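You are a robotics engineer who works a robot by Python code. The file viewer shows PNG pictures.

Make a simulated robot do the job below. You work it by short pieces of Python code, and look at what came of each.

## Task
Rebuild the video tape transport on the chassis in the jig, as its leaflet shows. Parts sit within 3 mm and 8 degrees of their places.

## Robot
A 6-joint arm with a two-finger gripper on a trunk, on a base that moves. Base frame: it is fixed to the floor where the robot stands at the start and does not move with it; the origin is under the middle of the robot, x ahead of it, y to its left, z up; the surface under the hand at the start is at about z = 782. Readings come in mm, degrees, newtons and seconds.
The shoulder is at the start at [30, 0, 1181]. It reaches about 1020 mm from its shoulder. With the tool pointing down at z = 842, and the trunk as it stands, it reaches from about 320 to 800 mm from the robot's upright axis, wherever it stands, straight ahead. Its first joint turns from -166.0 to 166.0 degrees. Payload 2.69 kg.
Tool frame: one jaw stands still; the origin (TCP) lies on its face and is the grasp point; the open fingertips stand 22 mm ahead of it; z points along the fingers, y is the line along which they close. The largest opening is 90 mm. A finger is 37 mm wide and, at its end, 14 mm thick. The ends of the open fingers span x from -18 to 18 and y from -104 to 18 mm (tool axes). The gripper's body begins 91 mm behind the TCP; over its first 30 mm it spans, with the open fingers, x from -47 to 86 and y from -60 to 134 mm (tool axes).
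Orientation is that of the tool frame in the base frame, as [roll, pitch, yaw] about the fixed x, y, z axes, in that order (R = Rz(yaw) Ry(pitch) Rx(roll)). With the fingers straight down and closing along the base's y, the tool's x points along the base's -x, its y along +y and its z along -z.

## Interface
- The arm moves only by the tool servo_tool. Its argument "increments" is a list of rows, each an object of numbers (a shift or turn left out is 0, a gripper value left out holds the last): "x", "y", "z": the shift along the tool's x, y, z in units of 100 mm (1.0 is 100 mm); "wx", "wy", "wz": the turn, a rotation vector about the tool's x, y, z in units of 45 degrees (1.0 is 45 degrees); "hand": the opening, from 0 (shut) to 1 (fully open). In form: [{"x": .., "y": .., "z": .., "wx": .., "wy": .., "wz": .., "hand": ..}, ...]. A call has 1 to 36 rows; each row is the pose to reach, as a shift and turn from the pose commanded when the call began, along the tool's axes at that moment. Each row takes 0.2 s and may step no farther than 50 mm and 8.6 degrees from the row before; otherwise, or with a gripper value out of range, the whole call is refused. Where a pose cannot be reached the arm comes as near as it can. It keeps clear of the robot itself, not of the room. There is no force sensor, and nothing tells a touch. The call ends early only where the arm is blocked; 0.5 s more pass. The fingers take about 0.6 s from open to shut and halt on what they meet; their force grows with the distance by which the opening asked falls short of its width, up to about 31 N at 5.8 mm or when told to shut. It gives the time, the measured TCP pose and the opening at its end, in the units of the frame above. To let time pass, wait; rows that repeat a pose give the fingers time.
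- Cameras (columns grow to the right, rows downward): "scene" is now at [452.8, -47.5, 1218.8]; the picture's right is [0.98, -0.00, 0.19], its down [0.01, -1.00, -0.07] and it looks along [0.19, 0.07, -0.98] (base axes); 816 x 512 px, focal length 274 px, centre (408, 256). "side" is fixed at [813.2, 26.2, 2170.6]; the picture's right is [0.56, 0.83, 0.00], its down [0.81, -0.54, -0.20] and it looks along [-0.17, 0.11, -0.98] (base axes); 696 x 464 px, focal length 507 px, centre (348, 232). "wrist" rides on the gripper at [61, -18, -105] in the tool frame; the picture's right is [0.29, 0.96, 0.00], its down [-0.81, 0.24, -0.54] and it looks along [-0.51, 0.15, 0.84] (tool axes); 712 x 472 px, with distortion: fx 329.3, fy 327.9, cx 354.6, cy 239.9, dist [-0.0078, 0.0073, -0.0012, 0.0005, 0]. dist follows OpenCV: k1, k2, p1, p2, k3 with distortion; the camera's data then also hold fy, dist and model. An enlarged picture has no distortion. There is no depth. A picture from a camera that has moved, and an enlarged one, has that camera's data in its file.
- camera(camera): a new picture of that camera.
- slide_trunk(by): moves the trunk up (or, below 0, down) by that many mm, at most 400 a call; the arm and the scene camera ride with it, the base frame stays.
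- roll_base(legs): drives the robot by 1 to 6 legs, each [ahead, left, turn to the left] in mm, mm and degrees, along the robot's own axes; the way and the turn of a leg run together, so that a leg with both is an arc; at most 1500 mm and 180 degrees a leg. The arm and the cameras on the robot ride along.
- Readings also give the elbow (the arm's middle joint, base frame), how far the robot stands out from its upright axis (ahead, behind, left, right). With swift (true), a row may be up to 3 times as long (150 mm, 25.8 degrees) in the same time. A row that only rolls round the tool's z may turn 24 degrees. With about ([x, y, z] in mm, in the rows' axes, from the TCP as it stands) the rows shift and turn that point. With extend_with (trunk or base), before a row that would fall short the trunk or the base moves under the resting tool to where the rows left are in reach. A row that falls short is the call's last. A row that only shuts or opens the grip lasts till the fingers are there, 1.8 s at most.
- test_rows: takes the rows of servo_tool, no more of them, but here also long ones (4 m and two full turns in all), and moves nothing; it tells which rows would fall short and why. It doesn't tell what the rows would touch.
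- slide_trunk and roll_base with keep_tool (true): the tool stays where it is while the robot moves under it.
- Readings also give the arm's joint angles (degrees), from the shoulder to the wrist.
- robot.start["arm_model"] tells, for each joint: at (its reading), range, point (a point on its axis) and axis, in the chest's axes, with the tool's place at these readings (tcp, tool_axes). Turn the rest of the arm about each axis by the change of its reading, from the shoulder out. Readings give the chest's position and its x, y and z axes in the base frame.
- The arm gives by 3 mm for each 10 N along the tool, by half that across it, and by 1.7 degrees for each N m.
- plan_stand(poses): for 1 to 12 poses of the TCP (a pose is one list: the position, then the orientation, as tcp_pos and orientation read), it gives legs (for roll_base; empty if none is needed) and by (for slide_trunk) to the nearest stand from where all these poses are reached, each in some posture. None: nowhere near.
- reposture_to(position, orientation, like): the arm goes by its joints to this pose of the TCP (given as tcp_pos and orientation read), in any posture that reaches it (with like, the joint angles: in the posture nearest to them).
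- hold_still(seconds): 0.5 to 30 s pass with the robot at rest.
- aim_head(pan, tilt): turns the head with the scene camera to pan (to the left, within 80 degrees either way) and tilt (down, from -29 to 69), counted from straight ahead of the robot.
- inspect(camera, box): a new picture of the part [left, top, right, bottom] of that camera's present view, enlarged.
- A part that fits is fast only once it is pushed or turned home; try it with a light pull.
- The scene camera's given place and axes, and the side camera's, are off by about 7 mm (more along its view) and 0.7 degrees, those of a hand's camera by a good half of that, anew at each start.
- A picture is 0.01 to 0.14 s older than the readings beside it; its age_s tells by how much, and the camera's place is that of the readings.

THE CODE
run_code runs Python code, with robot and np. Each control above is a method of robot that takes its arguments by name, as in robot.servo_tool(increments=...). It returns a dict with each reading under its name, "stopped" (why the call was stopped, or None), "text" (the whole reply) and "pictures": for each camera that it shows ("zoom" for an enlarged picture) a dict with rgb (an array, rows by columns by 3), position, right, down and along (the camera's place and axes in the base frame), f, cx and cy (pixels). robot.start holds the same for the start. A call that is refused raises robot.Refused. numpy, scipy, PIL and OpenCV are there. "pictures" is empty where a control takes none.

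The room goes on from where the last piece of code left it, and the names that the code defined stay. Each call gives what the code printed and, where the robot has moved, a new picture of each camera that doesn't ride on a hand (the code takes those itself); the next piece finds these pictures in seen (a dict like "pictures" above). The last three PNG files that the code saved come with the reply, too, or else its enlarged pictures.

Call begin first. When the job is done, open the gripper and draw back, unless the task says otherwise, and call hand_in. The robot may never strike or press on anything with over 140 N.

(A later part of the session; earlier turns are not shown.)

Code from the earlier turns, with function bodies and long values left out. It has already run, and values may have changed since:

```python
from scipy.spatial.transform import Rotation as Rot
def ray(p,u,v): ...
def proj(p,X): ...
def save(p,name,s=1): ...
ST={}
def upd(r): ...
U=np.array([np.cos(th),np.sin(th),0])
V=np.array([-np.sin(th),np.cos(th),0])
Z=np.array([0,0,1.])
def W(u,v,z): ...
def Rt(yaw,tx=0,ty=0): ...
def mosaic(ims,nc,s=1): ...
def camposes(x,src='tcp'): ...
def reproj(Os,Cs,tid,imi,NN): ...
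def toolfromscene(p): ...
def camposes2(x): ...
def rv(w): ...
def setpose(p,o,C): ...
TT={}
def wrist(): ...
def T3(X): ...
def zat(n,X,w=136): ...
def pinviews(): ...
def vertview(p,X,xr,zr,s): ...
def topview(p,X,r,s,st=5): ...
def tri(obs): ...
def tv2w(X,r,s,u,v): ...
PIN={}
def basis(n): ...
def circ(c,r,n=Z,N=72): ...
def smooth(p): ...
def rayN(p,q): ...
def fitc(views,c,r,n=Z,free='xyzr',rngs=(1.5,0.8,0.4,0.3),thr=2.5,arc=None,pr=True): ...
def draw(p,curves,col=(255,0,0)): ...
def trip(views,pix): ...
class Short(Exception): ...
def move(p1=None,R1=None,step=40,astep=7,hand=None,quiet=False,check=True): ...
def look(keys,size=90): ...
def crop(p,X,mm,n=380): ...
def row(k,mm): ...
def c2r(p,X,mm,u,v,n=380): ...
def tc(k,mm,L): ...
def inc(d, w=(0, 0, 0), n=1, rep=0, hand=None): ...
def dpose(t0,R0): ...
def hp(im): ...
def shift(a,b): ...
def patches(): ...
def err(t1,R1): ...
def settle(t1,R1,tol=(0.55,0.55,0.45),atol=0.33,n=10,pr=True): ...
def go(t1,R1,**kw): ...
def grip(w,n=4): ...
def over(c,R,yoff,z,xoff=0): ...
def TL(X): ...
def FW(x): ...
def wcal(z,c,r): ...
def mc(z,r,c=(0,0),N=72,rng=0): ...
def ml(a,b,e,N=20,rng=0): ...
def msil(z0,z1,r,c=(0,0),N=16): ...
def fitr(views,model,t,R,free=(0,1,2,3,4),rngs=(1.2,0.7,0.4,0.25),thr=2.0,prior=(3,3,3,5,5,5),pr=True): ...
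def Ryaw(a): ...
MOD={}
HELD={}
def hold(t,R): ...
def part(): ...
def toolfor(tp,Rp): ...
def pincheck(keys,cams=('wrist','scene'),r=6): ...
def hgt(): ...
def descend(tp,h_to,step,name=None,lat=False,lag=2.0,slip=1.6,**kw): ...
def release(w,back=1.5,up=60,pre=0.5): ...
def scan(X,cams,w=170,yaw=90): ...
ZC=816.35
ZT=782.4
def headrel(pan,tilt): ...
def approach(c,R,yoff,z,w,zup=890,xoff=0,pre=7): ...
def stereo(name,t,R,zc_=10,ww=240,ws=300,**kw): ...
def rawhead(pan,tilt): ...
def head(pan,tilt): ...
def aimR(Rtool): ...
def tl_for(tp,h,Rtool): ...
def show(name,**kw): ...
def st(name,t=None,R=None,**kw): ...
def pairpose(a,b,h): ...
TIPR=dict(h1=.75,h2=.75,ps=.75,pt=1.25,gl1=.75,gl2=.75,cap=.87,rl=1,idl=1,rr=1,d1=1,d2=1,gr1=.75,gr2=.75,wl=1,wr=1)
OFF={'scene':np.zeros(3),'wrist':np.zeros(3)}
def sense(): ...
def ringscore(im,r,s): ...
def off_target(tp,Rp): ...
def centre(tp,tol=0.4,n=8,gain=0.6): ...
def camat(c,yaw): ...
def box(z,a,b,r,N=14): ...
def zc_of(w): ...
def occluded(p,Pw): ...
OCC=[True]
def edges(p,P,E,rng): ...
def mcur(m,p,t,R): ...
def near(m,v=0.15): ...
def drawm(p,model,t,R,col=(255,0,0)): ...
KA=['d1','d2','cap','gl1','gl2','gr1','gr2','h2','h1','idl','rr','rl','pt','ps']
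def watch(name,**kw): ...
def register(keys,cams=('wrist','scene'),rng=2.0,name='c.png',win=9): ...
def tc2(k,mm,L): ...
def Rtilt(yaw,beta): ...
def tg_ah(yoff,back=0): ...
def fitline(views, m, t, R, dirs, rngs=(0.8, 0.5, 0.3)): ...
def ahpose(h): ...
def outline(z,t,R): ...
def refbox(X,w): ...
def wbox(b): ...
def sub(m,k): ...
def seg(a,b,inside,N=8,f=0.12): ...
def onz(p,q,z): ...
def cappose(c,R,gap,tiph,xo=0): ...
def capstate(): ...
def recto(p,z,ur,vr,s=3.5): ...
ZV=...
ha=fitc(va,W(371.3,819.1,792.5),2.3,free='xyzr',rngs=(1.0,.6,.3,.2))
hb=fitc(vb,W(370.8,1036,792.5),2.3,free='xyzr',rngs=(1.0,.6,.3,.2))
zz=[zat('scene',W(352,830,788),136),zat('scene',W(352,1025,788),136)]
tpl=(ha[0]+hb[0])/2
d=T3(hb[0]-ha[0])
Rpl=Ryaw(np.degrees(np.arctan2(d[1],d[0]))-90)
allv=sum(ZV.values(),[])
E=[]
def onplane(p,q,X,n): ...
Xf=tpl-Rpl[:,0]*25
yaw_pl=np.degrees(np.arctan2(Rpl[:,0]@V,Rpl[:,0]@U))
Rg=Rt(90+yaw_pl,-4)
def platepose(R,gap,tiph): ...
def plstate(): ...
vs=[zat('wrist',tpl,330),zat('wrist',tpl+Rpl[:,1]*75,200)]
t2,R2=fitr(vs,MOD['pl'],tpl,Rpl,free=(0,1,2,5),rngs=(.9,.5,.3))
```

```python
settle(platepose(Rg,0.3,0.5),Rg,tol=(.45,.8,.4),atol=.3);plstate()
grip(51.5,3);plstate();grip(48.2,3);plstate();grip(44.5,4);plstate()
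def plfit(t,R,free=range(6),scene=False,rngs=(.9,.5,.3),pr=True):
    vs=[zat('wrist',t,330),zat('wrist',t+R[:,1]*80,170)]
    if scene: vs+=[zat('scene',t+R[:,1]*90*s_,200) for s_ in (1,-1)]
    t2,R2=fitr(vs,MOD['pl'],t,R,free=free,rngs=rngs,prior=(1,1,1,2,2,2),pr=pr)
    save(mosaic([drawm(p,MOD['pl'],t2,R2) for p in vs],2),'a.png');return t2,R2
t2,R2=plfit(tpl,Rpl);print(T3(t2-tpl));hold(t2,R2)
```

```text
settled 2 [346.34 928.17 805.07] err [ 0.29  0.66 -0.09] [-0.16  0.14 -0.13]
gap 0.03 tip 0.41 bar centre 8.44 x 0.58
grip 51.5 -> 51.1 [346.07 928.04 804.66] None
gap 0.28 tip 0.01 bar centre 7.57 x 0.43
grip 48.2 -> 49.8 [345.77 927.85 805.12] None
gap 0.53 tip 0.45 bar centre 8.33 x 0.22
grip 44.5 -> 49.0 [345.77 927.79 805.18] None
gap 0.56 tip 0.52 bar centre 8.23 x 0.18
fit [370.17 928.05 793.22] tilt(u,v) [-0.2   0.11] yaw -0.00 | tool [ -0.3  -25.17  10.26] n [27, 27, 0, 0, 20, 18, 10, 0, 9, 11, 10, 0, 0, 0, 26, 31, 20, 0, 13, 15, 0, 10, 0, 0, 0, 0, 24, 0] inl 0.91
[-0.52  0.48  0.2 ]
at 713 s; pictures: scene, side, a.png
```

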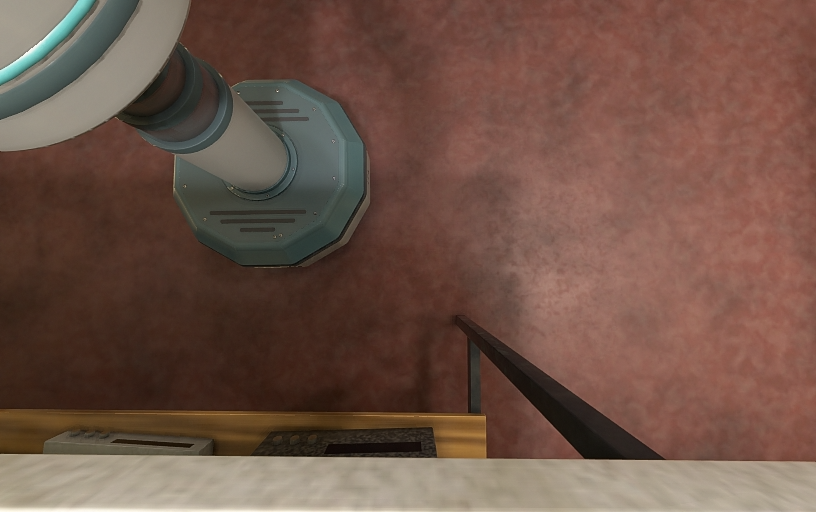

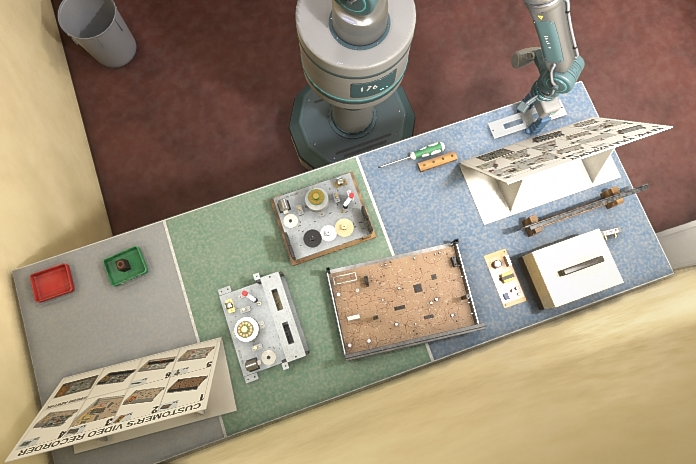

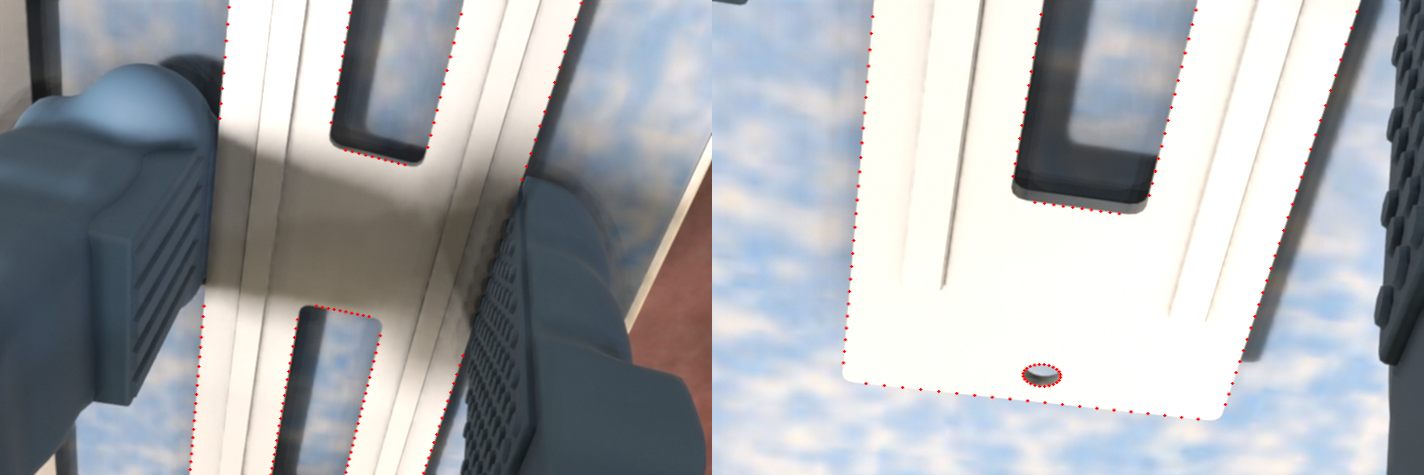

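```python
inc(Z*5,n=2)
t,R=part();t2,R2=plfit(t,R);print(T3(t2-t),T3(Rot.from_matrix(R2@R.T).as_rotvec(degrees=True)),ST['gripper_width'])
upd(robot.hold_still(seconds=1.5));sense()
t,R=part();t2,R2=plfit(t,R);print(T3(t2-t),T3(Rot.from_matrix(R2@R.T).as_rotvec(degrees=True)),ST['gripper_width'])
if np.linalg.norm(t2-t)<0.7:
    move(TT['t']+Z*40,None,step=12,quiet=True)
    move(TT['t']+Z*90,None,step=20)
    t,R=part();t2,R2=plfit(t,R);print(T3(t2-t),T3(Rot.from_matrix(R2@R.T).as_rotvec(degrees=True)),ST['gripper_width'])
```

```text
fit [370.51 928.32 797.9 ] tilt(u,v) [-0.06  0.33] yaw 0.00 | tool [ -0.25 -25.19  10.19] n [27, 27, 0, 0, 20, 19, 10, 0, 9, 11, 10, 0, 0, 0, 26, 31, 20, 0, 13, 15, 0, 10, 0, 0, 0, 0, 24, 0] inl 0.88
[ 0.03 -0.05  0.07] [-0.04  0.11  0.01] 49.0
fit [370.58 928.56 797.87] tilt(u,v) [-0.12  0.27] yaw 0.01 | tool [ -0.28 -25.17  10.26] n [27, 27, 0, 0, 20, 19, 10, 0, 9, 11, 10, 0, 0, 0, 26, 31, 20, 0, 13, 15, 0, 10, 0, 0, 0, 0, 24, 0] inl 0.92
[ 0.01 -0.02 -0.  ] [-0.01  0.07 -0.01] 49.0
-> [346.12 928.36 940.61] err [-0.12  0.67  1.74] [ 0.05 -0.02  0.01] w 49.0 j [-43.2, 29.3, 0.0, 101.7, 3.2, 51.8, -47.4]
fit [370.57 928.61 928.65] tilt(u,v) [-0.1   0.25] yaw 0.02 | tool [ -0.31 -25.22  10.26] n [27, 27, 0, 0, 20, 19, 10, 0, 9, 11, 10, 0, 0, 0, 26, 31, 20, 0, 13, 15, 0, 10, 0, 0, 0, 0, 24, 0] inl 0.94
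[ 0.05  0.   -0.  ] [-0.    0.12  0.  ] 49.0
at 718 s; pictures: scene, side, a.png
```

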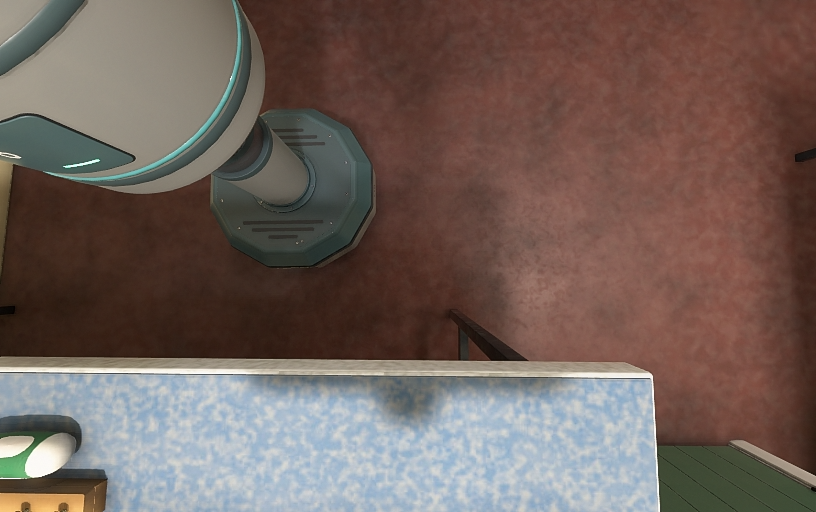

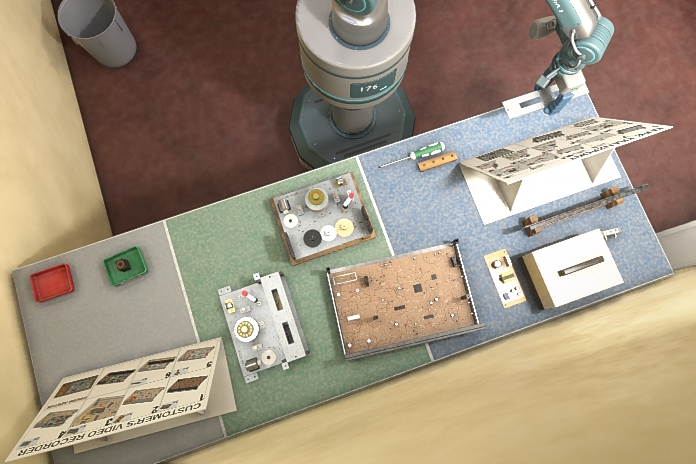

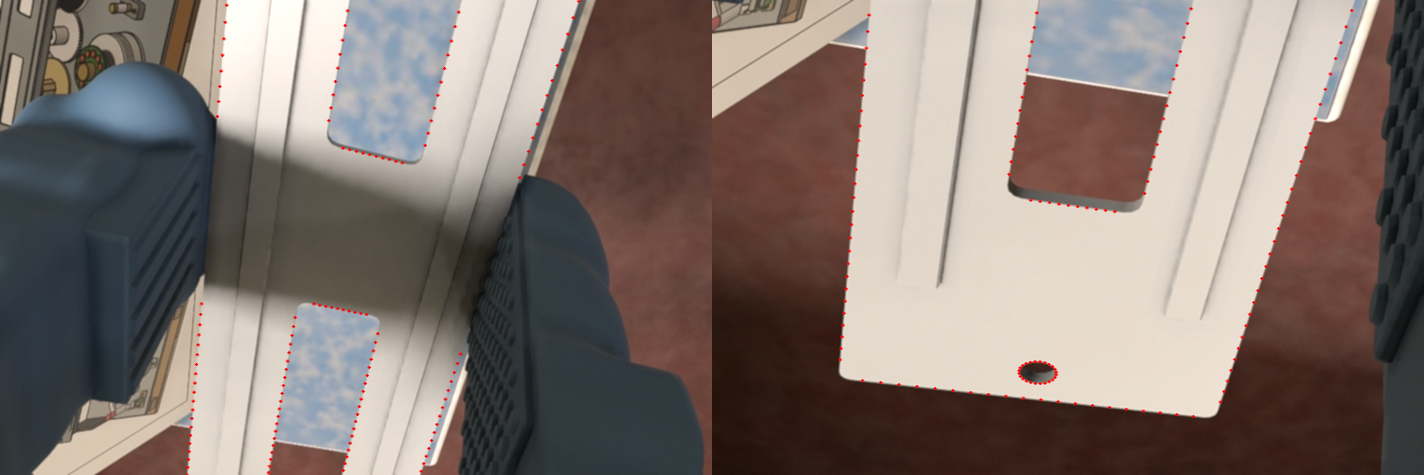

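```python
tq=(PIN['wl']+PIN['wr'])/2;d=T3(PIN['wl']-PIN['wr']);Rq=Ryaw(np.degrees(np.arctan2(d[1],d[0]))-90);tq[2]=ZC
move(W(375,520,945),None,step=25)
t_,R_=toolfor(tq+Z*(930-ZC),Rq);move(t_,R_,step=25)
head(0,38)
t_,R_=toolfor(tq+Z*(895-ZC),Rq);go(t_,R_,step=10)
print(T3(TT['scene']['position']),TL(TT['scene']['position']),TT['R'].T@TT['scene']['along'])
save(wrist()['rgb'],'b.png')
```

```text
-> [373.58 518.51 943.66] err [-1.42 -1.49 -1.34] [ 0.01  0.03 -0.01] w 49.0 j [5.2, 14.8, 0.0, 125.1, -0.7, 43.9, -93.2]
-> [487.16 273.94 940.81] err [-0.1  -0.72 -1.24] [ 0.12 -0.01 -0.09] w 49.0 j [28.7, 35.2, 0.0, 91.0, -2.1, 57.3, -116.1]
head [0.1, 37.9] tool jump [0. 0. 0.] [ 0. -0.  0.]
settled 8 [486.86 274.37 907.22] err [-0.4  -0.29  0.17] [ 0.11 -0.02 -0.09]
[436.79 276.91 975.56] [ -2.59  54.83 -64.58] [ 0.   -0.61  0.79]
at 732 s; pictures: scene, side, b.png
```

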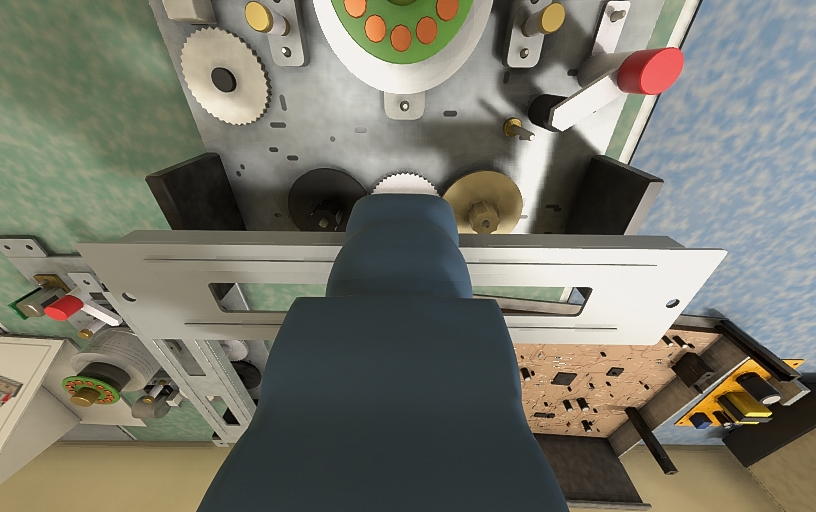

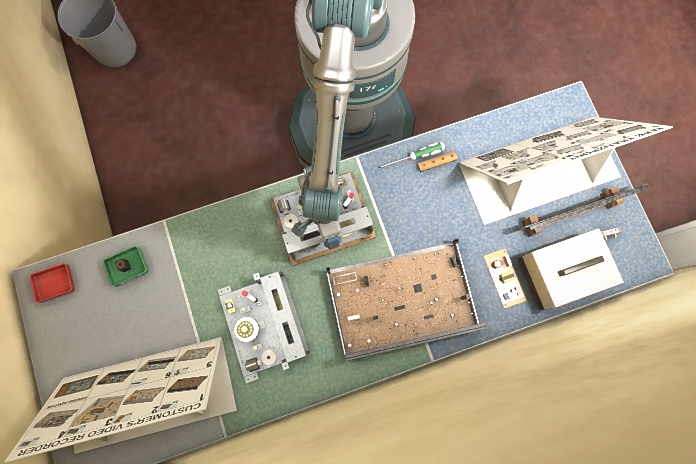

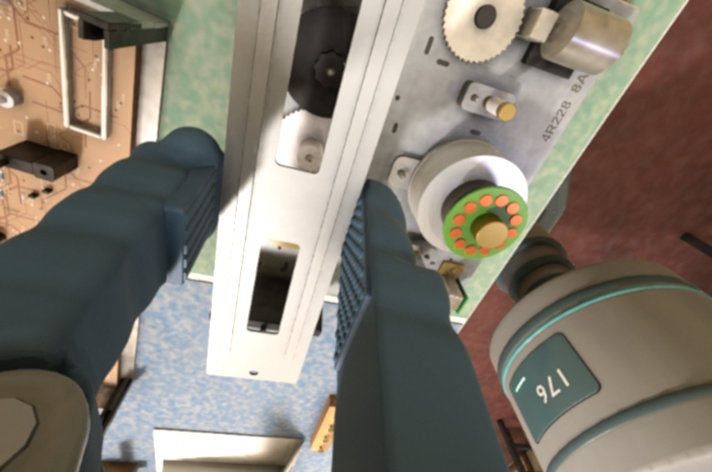

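```python
move(TT['t']+U*20+Z*8,None,step=10,quiet=True);upd(robot.hold_still(seconds=0.5))
o0=OFF['wrist'].copy()
register(KA+['wl','wr'])
HELD['t']=HELD['t']+(OFF['wrist']-o0)
vs=[zat('scene',PIN[k],136) for k in('wl','wr')]
save(mosaic([draw(p,[circ(PIN[k],1,Z)[0][::4]]) for p,k in zip(vs,('wl','wr'))],2),'b.png')
t,R=part();t2,R2=plfit(t,R,scene=True);print(T3(t2-t),T3(Rot.from_matrix(R2@R.T).as_rotvec(degrees=True)),ST['gripper_width'])
```

```text
wrist camera shift [ 0.41 -0.63 -0.16] res 0.03 3
scene camera shift [-0.37 -0.08 -0.27] res 0.05 7
OFF {'scene': array([0.08, 0.35, 0.3 ]), 'wrist': array([ 0.02, -0.37, -0.17])}
fit [530.65 274.98 903.21] tilt(u,v) [-0.13 -0.16] yaw -0.12 | tool [  0.21 -25.42  10.7 ] n [26, 26, 0, 0, 17, 12, 3, 0, 9, 7, 10, 0, 0, 0, 26, 31, 19, 0, 13, 15, 0, 10, 0, 0, 0, 0, 24, 0, 22, 27, 20, 0, 8, 10, 0, 10, 0, 0, 0, 0, 24, 0, 22, 27, 0, 20, 0, 0, 0, 0, 9, 10, 0, 10, 0, 24] inl 0.77
[-0.19  0.12 -0.29] [ 0.04 -0.11 -0.13] 49.0
at 733 s; pictures: scene, side, c.png, b.png, a.png
```

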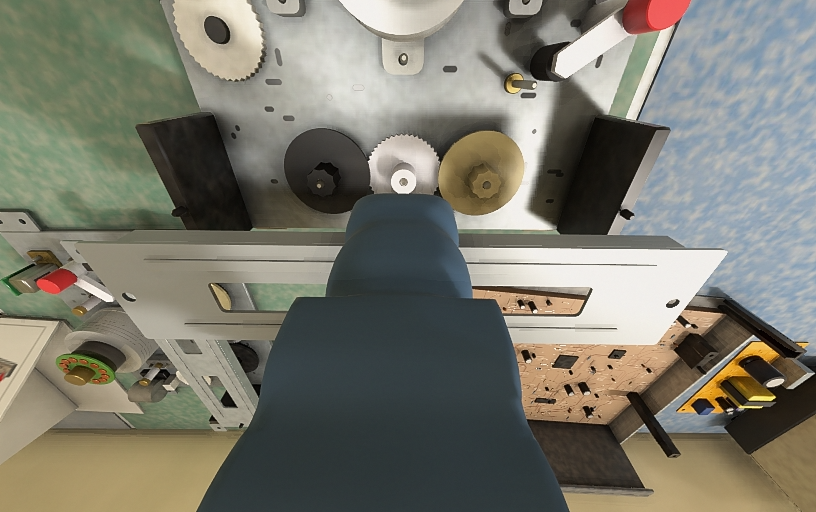

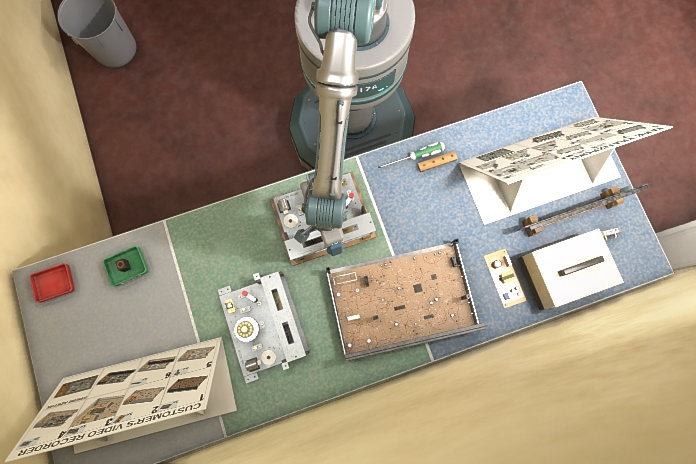

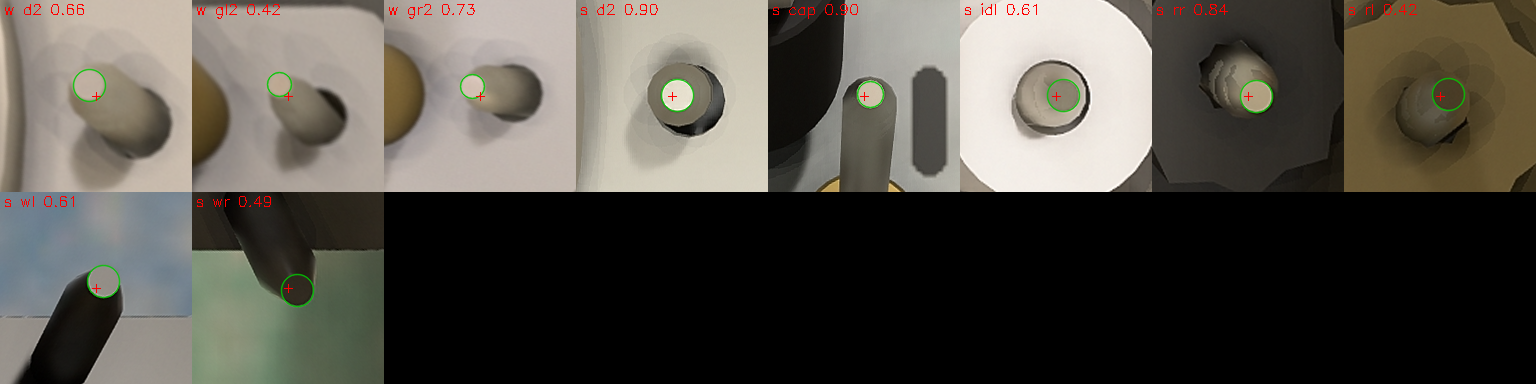

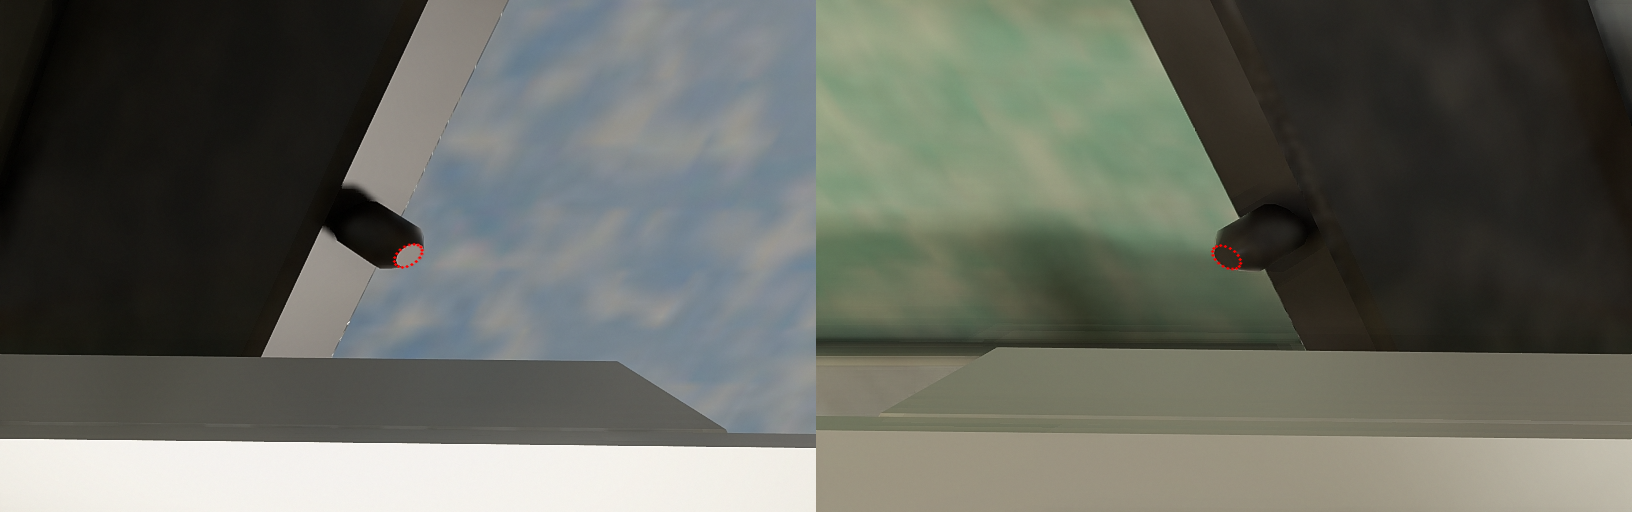

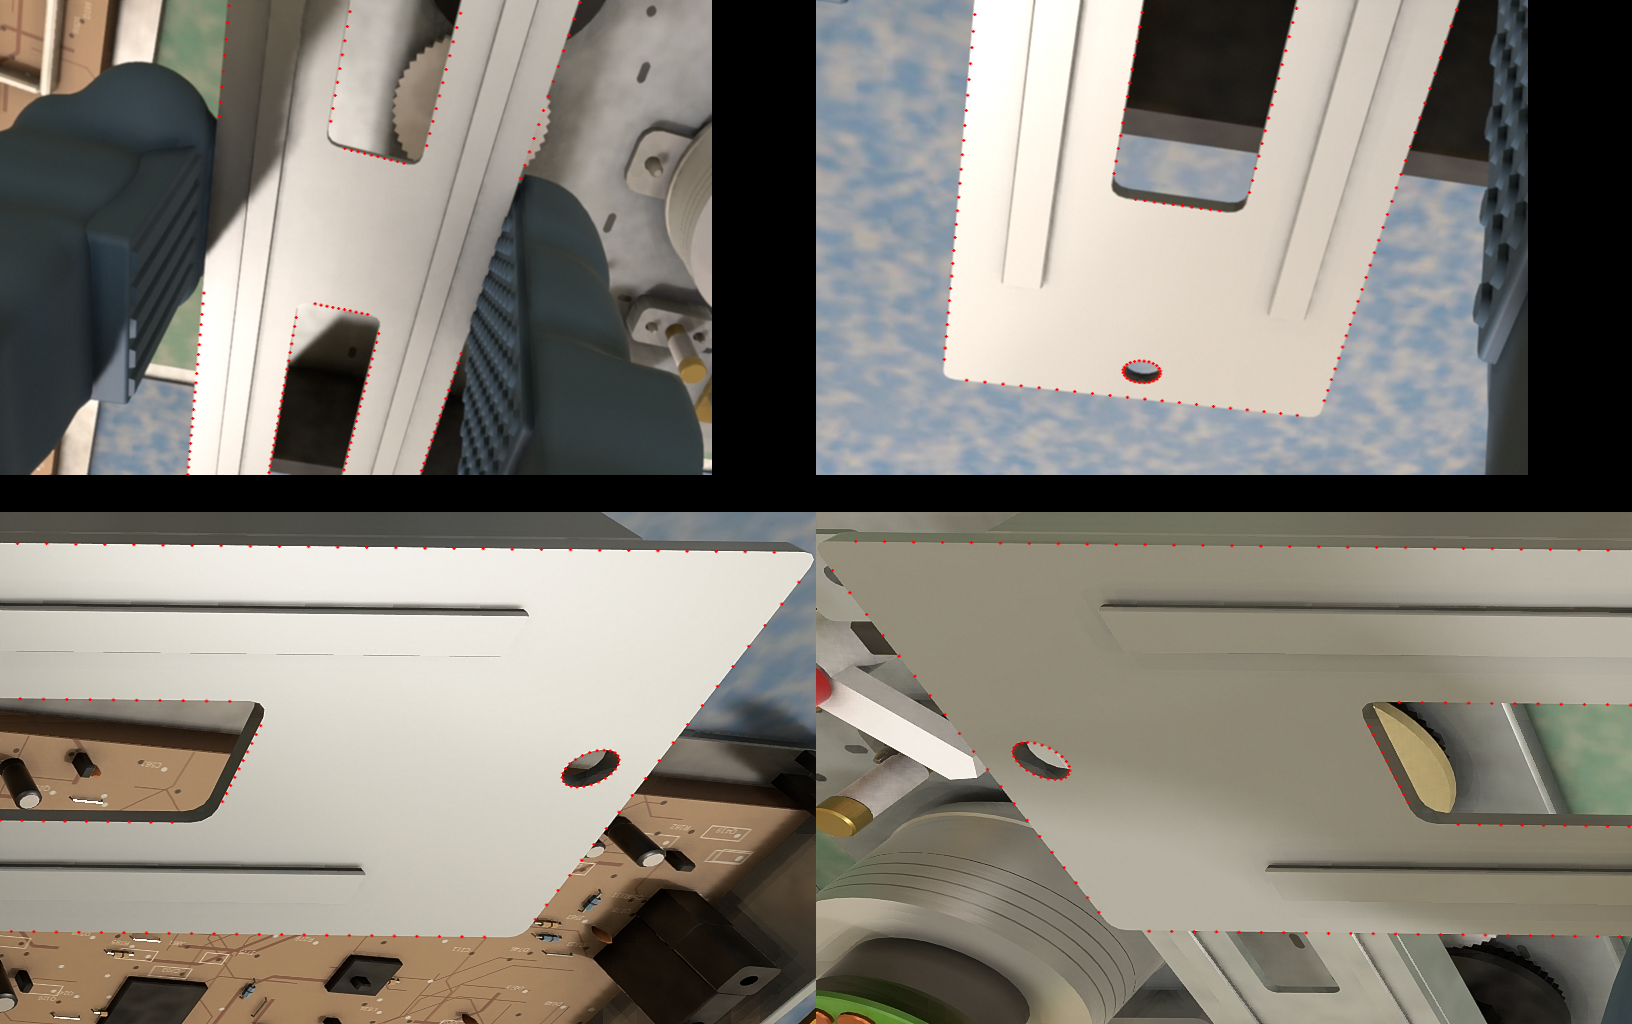

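```python
def plscene(t,R,pr=False,sv=True):
    vs=[zat('scene',t+R[:,1]*95*s_,200) for s_ in (1,-1)]
    t2,R2=fitr(vs,MOD['pl'],t,R,free=range(6),rngs=(.8,.5,.3,.2),prior=(1,1,1,2,2,2),pr=pr)
    if sv: save(mosaic([drawm(p,MOD['pl'],t2,R2) for p in vs],2),'a.png')
    return t2,R2
def holes(t,R): return [T3(t+R[:,1]*108*s_-PIN[k]) for s_,k in((1,'wl'),(-1,'wr'))]
t3,R3=plscene(t2,R2,True);print(T3(t3-t2));hold(t3,R3)
t_,R_=toolfor(tq+Z*(885-ZC),Rq);go(t_,R_,step=8,atol=.27)
t_,R_=toolfor(tq+Z*(871-ZC),Rq);go(t_,R_,step=5,atol=.26,tol=(.4,.4,.6))
print('model',holes(*part()))
t3,R3=plscene(*part());print('seen',holes(t3,R3))
```

```text
fit [530.6  274.74 903.22] tilt(u,v) [-0.1  -0.25] yaw -0.04 | tool [  0.45 -25.37  10.7 ] n [20, 25, 20, 0, 6, 8, 0, 10, 0, 0, 0, 0, 24, 0, 20, 26, 0, 20, 0, 0, 0, 0, 6, 8, 0, 10, 0, 24] inl 1.00
[-0.05 -0.24  0.01]
settled 3 [487.24 275.32 897.31] err [ 0.13 -0.1  -0.22] [-0.11  0.03 -0.12]
settled 2 [486.8  275.32 884.1 ] err [-0.31 -0.1   0.56] [-0.11  0.05 -0.13]
model [array([-0.07, -0.29,  5.1 ]), array([-0.57, -0.08,  5.65])]
seen [array([-0.07, -0.29,  5.1 ]), array([-0.58, -0.08,  5.66])]
at 738 s; pictures: scene, side, a.png
```

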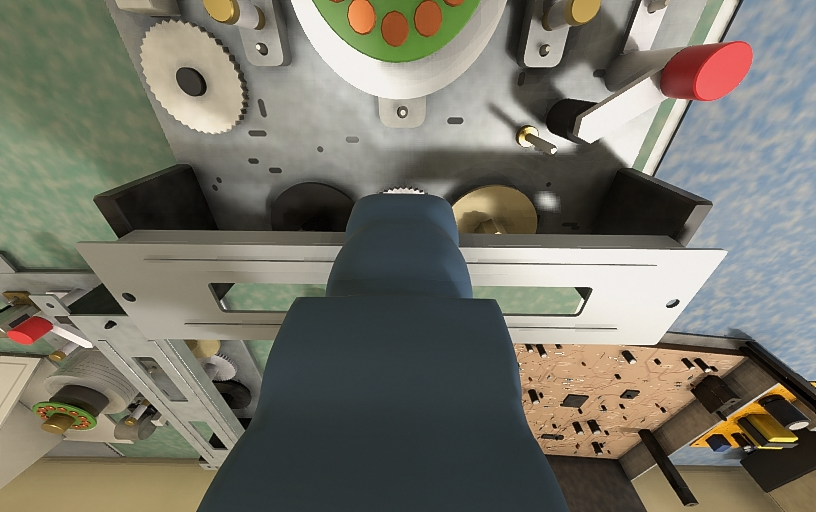

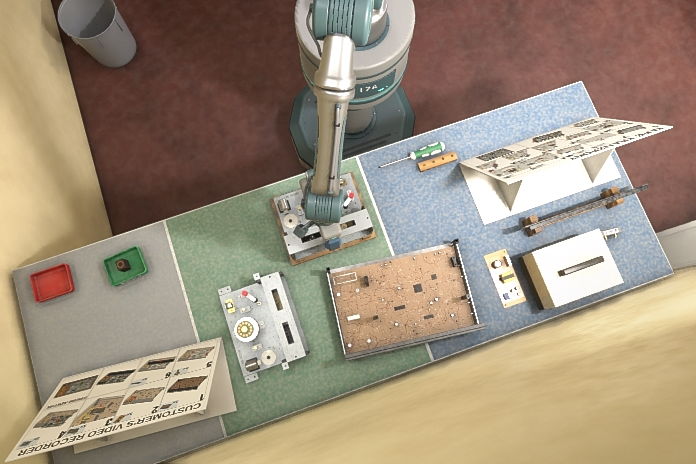

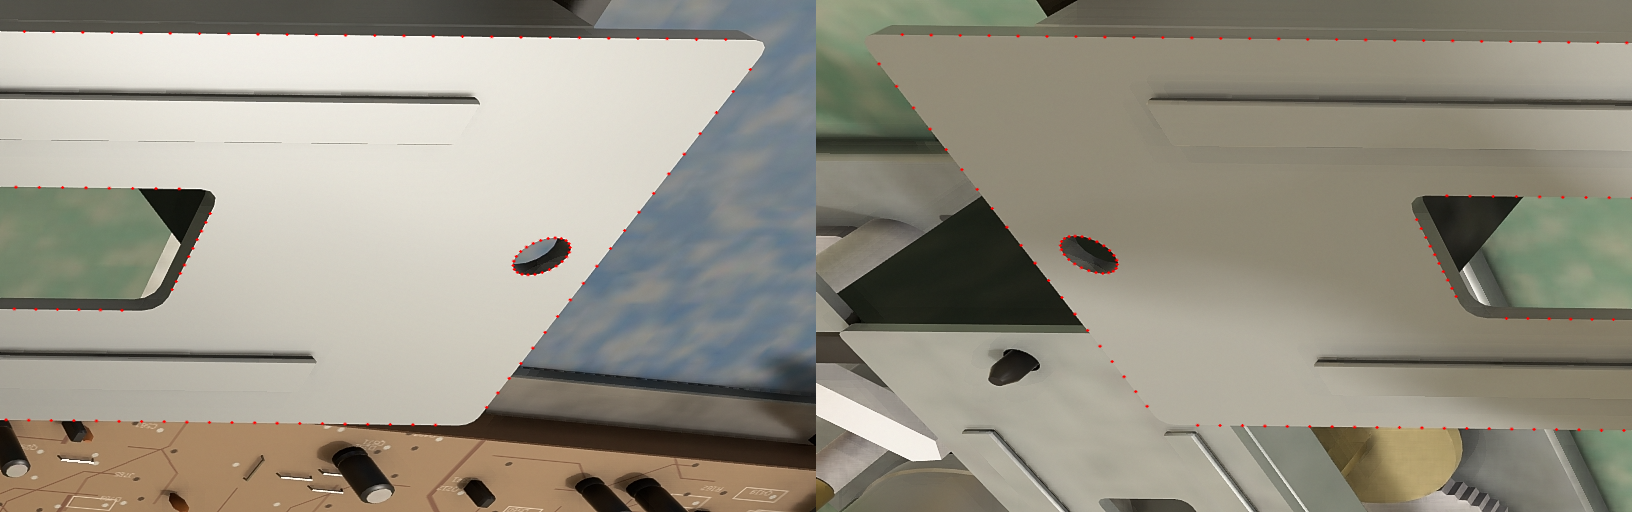

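```python
def pldown(zto,step,lat=True):
    z0=TT['t'][2];cmd=0;n=int(np.ceil((part()[0][2]-zto)/step-0.2));step=(part()[0][2]-zto)/max(n,1)
    for i in range(n):
        e=T3(tq-part()[0]);e[2]=0;c=e*(abs(e)>0.5)*0.5*lat
        inc(W(*c)-Z*step);cmd+=step;lg=cmd-(z0-TT['t'][2])
        t3,R3=plscene(*part(),sv=False);hs=holes(t3,R3);hm=holes(*part());sl=max(np.linalg.norm(a-b) for a,b in zip(hs,hm))
        print('z %.1f lag %.1f slip %.2f'%(t3[2],lg,sl),hs)
        if lg>1.5 or sl>0.8: print('STOP');return False
    return True
ok=pldown(864,1.2)
save(mosaic([zat('scene',PIN[k],136)['rgb'] for k in('wl','wr')],2),'a.png')
```

```text
z 870.3 lag -0.2 slip 0.01 [array([-0.19, -1.11,  3.84]), array([-0.64, -0.89,  4.34])]
z 868.8 lag -0.6 slip 0.02 [array([ 0.87, -0.43,  2.39]), array([ 0.39, -0.21,  2.94])]
z 867.9 lag -0.4 slip 0.01 [array([-0.21, -0.37,  1.43]), array([-0.69, -0.15,  2.03])]
z 867.2 lag -0.1 slip 0.01 [array([-0.25, -0.26,  0.71]), array([-0.77, -0.05,  1.3 ])]
z 865.3 lag -0.9 slip 0.02 [array([-0.28, -0.1 , -1.24]), array([-0.59,  0.11, -0.55])]
z 864.4 lag -0.7 slip 0.03 [array([-0.34, -0.  , -2.11]), array([-0.51,  0.21, -1.45])]
z 863.6 lag -0.4 slip 0.02 [array([-0.25,  0.11, -2.92]), array([-0.54,  0.33, -2.29])]
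at 741 s; pictures: scene, side, a.png
```

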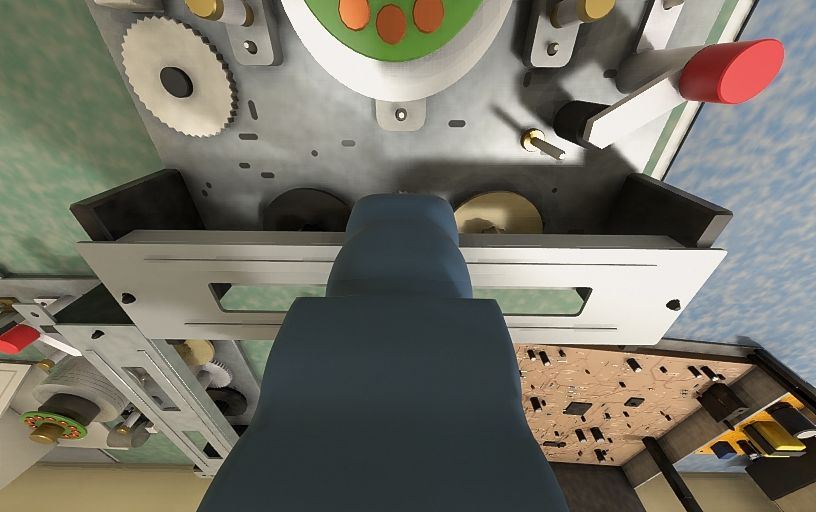

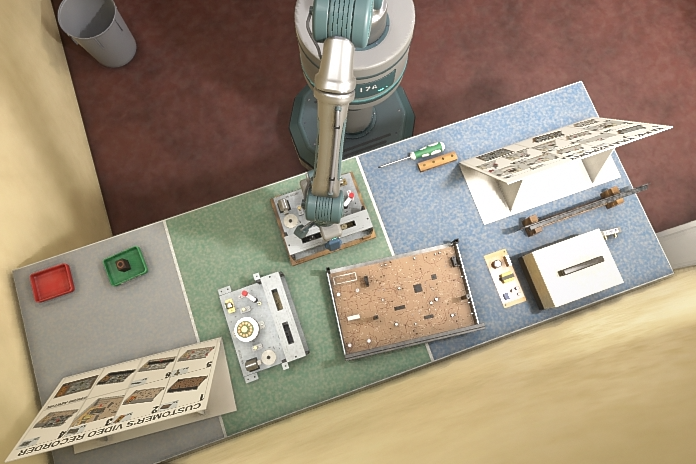

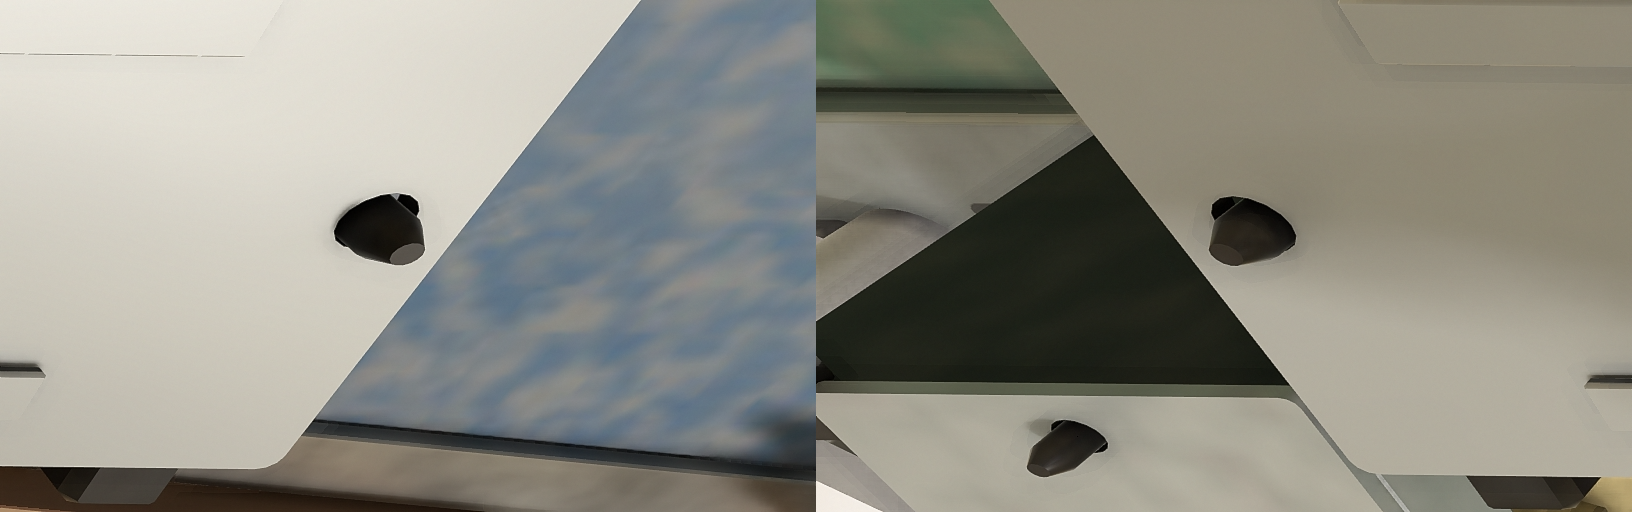

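```python
ok=pldown(858.8,1.0,lat=False)
save(mosaic([zat('scene',PIN[k],160)['rgb'] for k in('wl','wr')],2),'a.png')
```

```text
z 862.6 lag 0.0 slip 0.03 [array([-0.33, -0.57, -3.78]), array([-0.59, -0.35, -3.28])]
z 862.0 lag 0.3 slip 0.11 [array([ 0.07, -0.04, -4.2 ]), array([-0.17,  0.17, -4.14])]
z 861.9 lag 1.2 slip 0.12 [array([ 0.12, -0.05, -4.27]), array([-0.13,  0.16, -4.18])]
z 861.9 lag 2.1 slip 0.16 [array([ 0.1 ,  0.01, -4.27]), array([-0.11,  0.23, -4.18])]
STOP
at 743 s; pictures: scene, side, a.png
```

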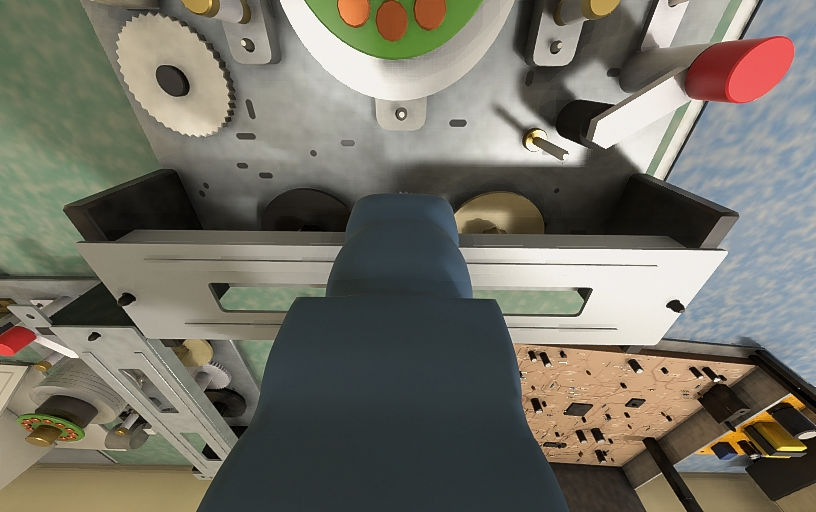

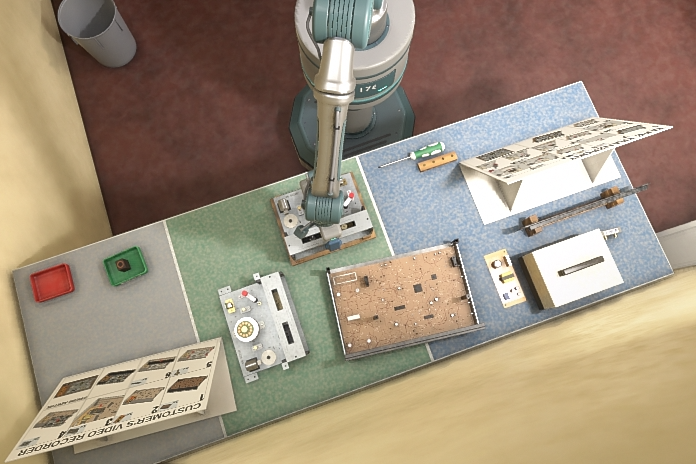

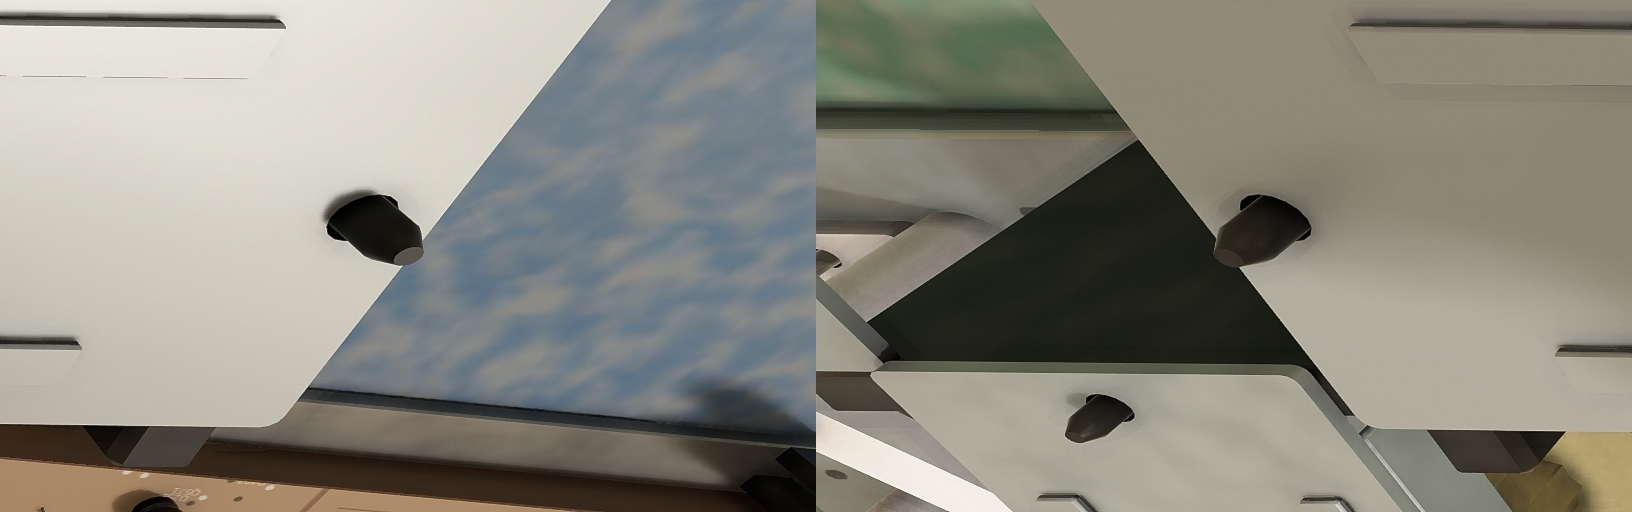

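```python
inc(Z*1.8)
grip(55,4)
inc(-U*1.8+Z*0.5);print(T3(TT['t']))
inc(Z*8,n=2);inc(Z*17,n=2)
tpl2=tq.copy();tpl2[2]=861.9
OCC[0]=True
t3,R3=plscene(tpl2,Rq,True);print(holes(t3,R3))
save(mosaic([zat('scene',W(487,v,860),136)['rgb'] for v in(383,167)],2),'b.png')
```

```text
grip 55 -> 55.2 [486.67 274.84 874.46] None
[485.07 275.12 874.78]
fit [511.54 275.07 861.99] tilt(u,v) [ 0.03 -0.04] yaw 0.07 | tool [  0.73 -29.74  36.15] n [24, 28, 20, 0, 10, 12, 0, 10, 0, 0, 0, 0, 17, 0, 21, 28, 0, 20, 0, 0, 0, 0, 10, 12, 0, 10, 0, 19] inl 0.94
[array([-0.02, -0.03, -4.18]), array([-0.16,  0.18, -4.16])]
at 747 s; pictures: scene, side, a.png, b.png
```

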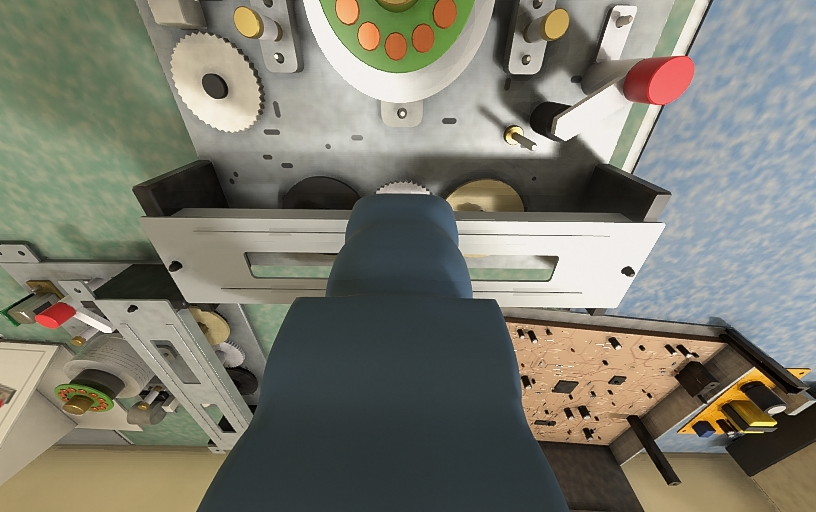

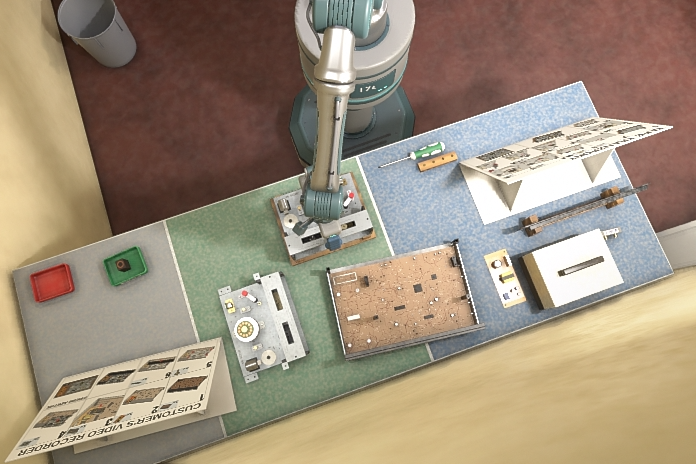

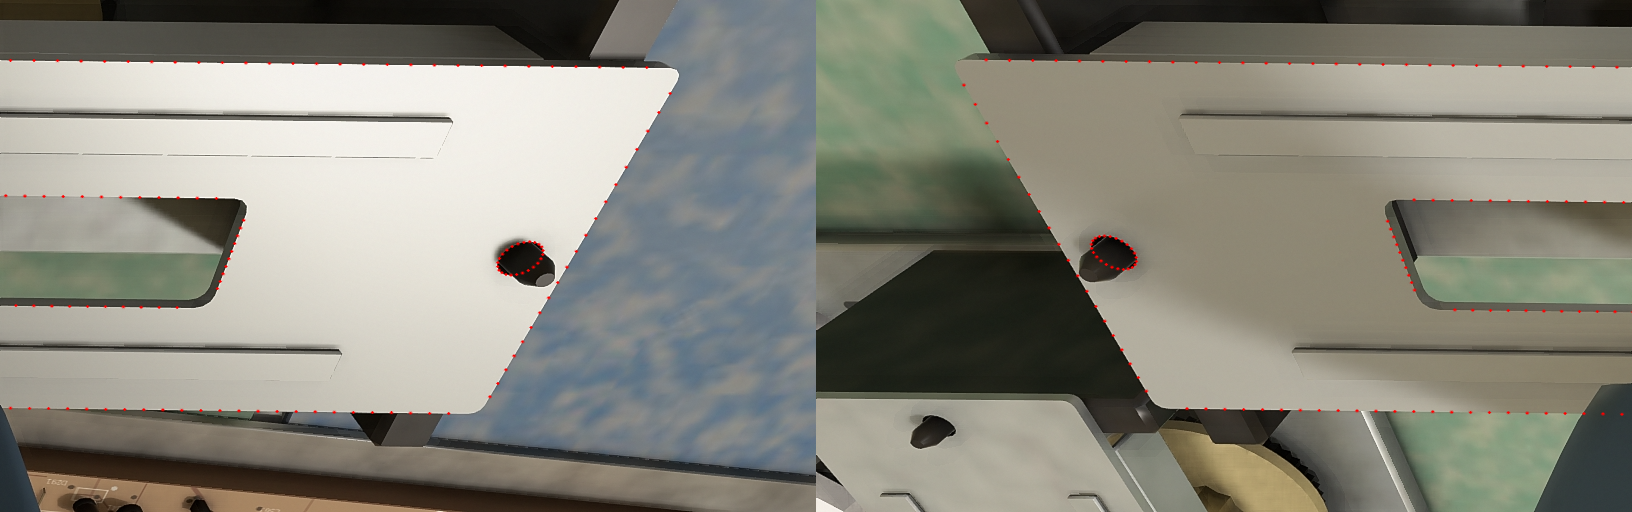

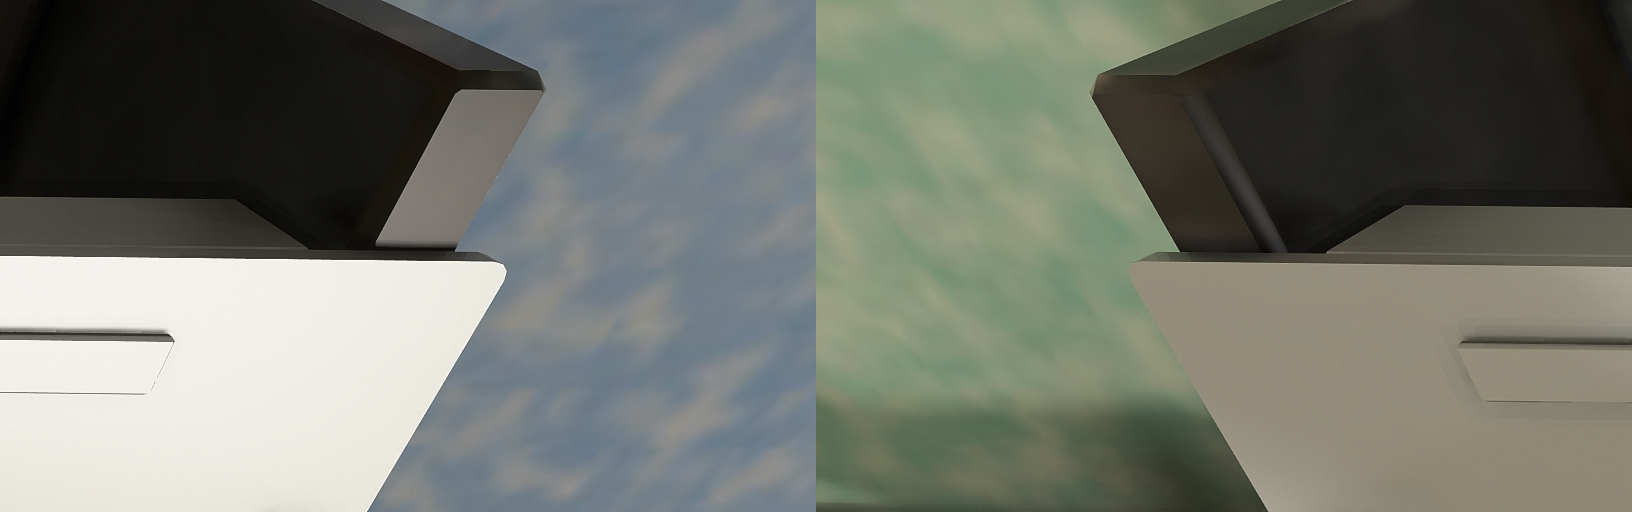

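```python
move(TT['t']+Z*50,None,step=20,quiet=True)
head(0,0)
move(W(450,200,960),Rt(20),quiet=True)
FV=[]
for c in [(450,275,1020),(330,275,1000),(400,400,1000)]:
    s=camat(c,0);FV.append(dict(s));print(T3(s['position']))
    q=proj(s,W(450,275,835))
    FV[-1]['z']=zat('scene',W(450,275,835),560)
save(FV[0]['z']['rgb'],'a.png');save(FV[1]['z']['rgb'],'b.png');save(FV[2]['z']['rgb'],'c.png')
```

```text
head [0.1, 0.1] tool jump [ 0.41 -0.33 -0.24] [ 0.03 -0.07 -0.02]
[ 452.88  283.19 1017.77]
[330.74 282.58 997.25]
[ 405.15  408.38 1001.3 ]
at 758 s; pictures: scene, side, a.png, b.png, c.png
```

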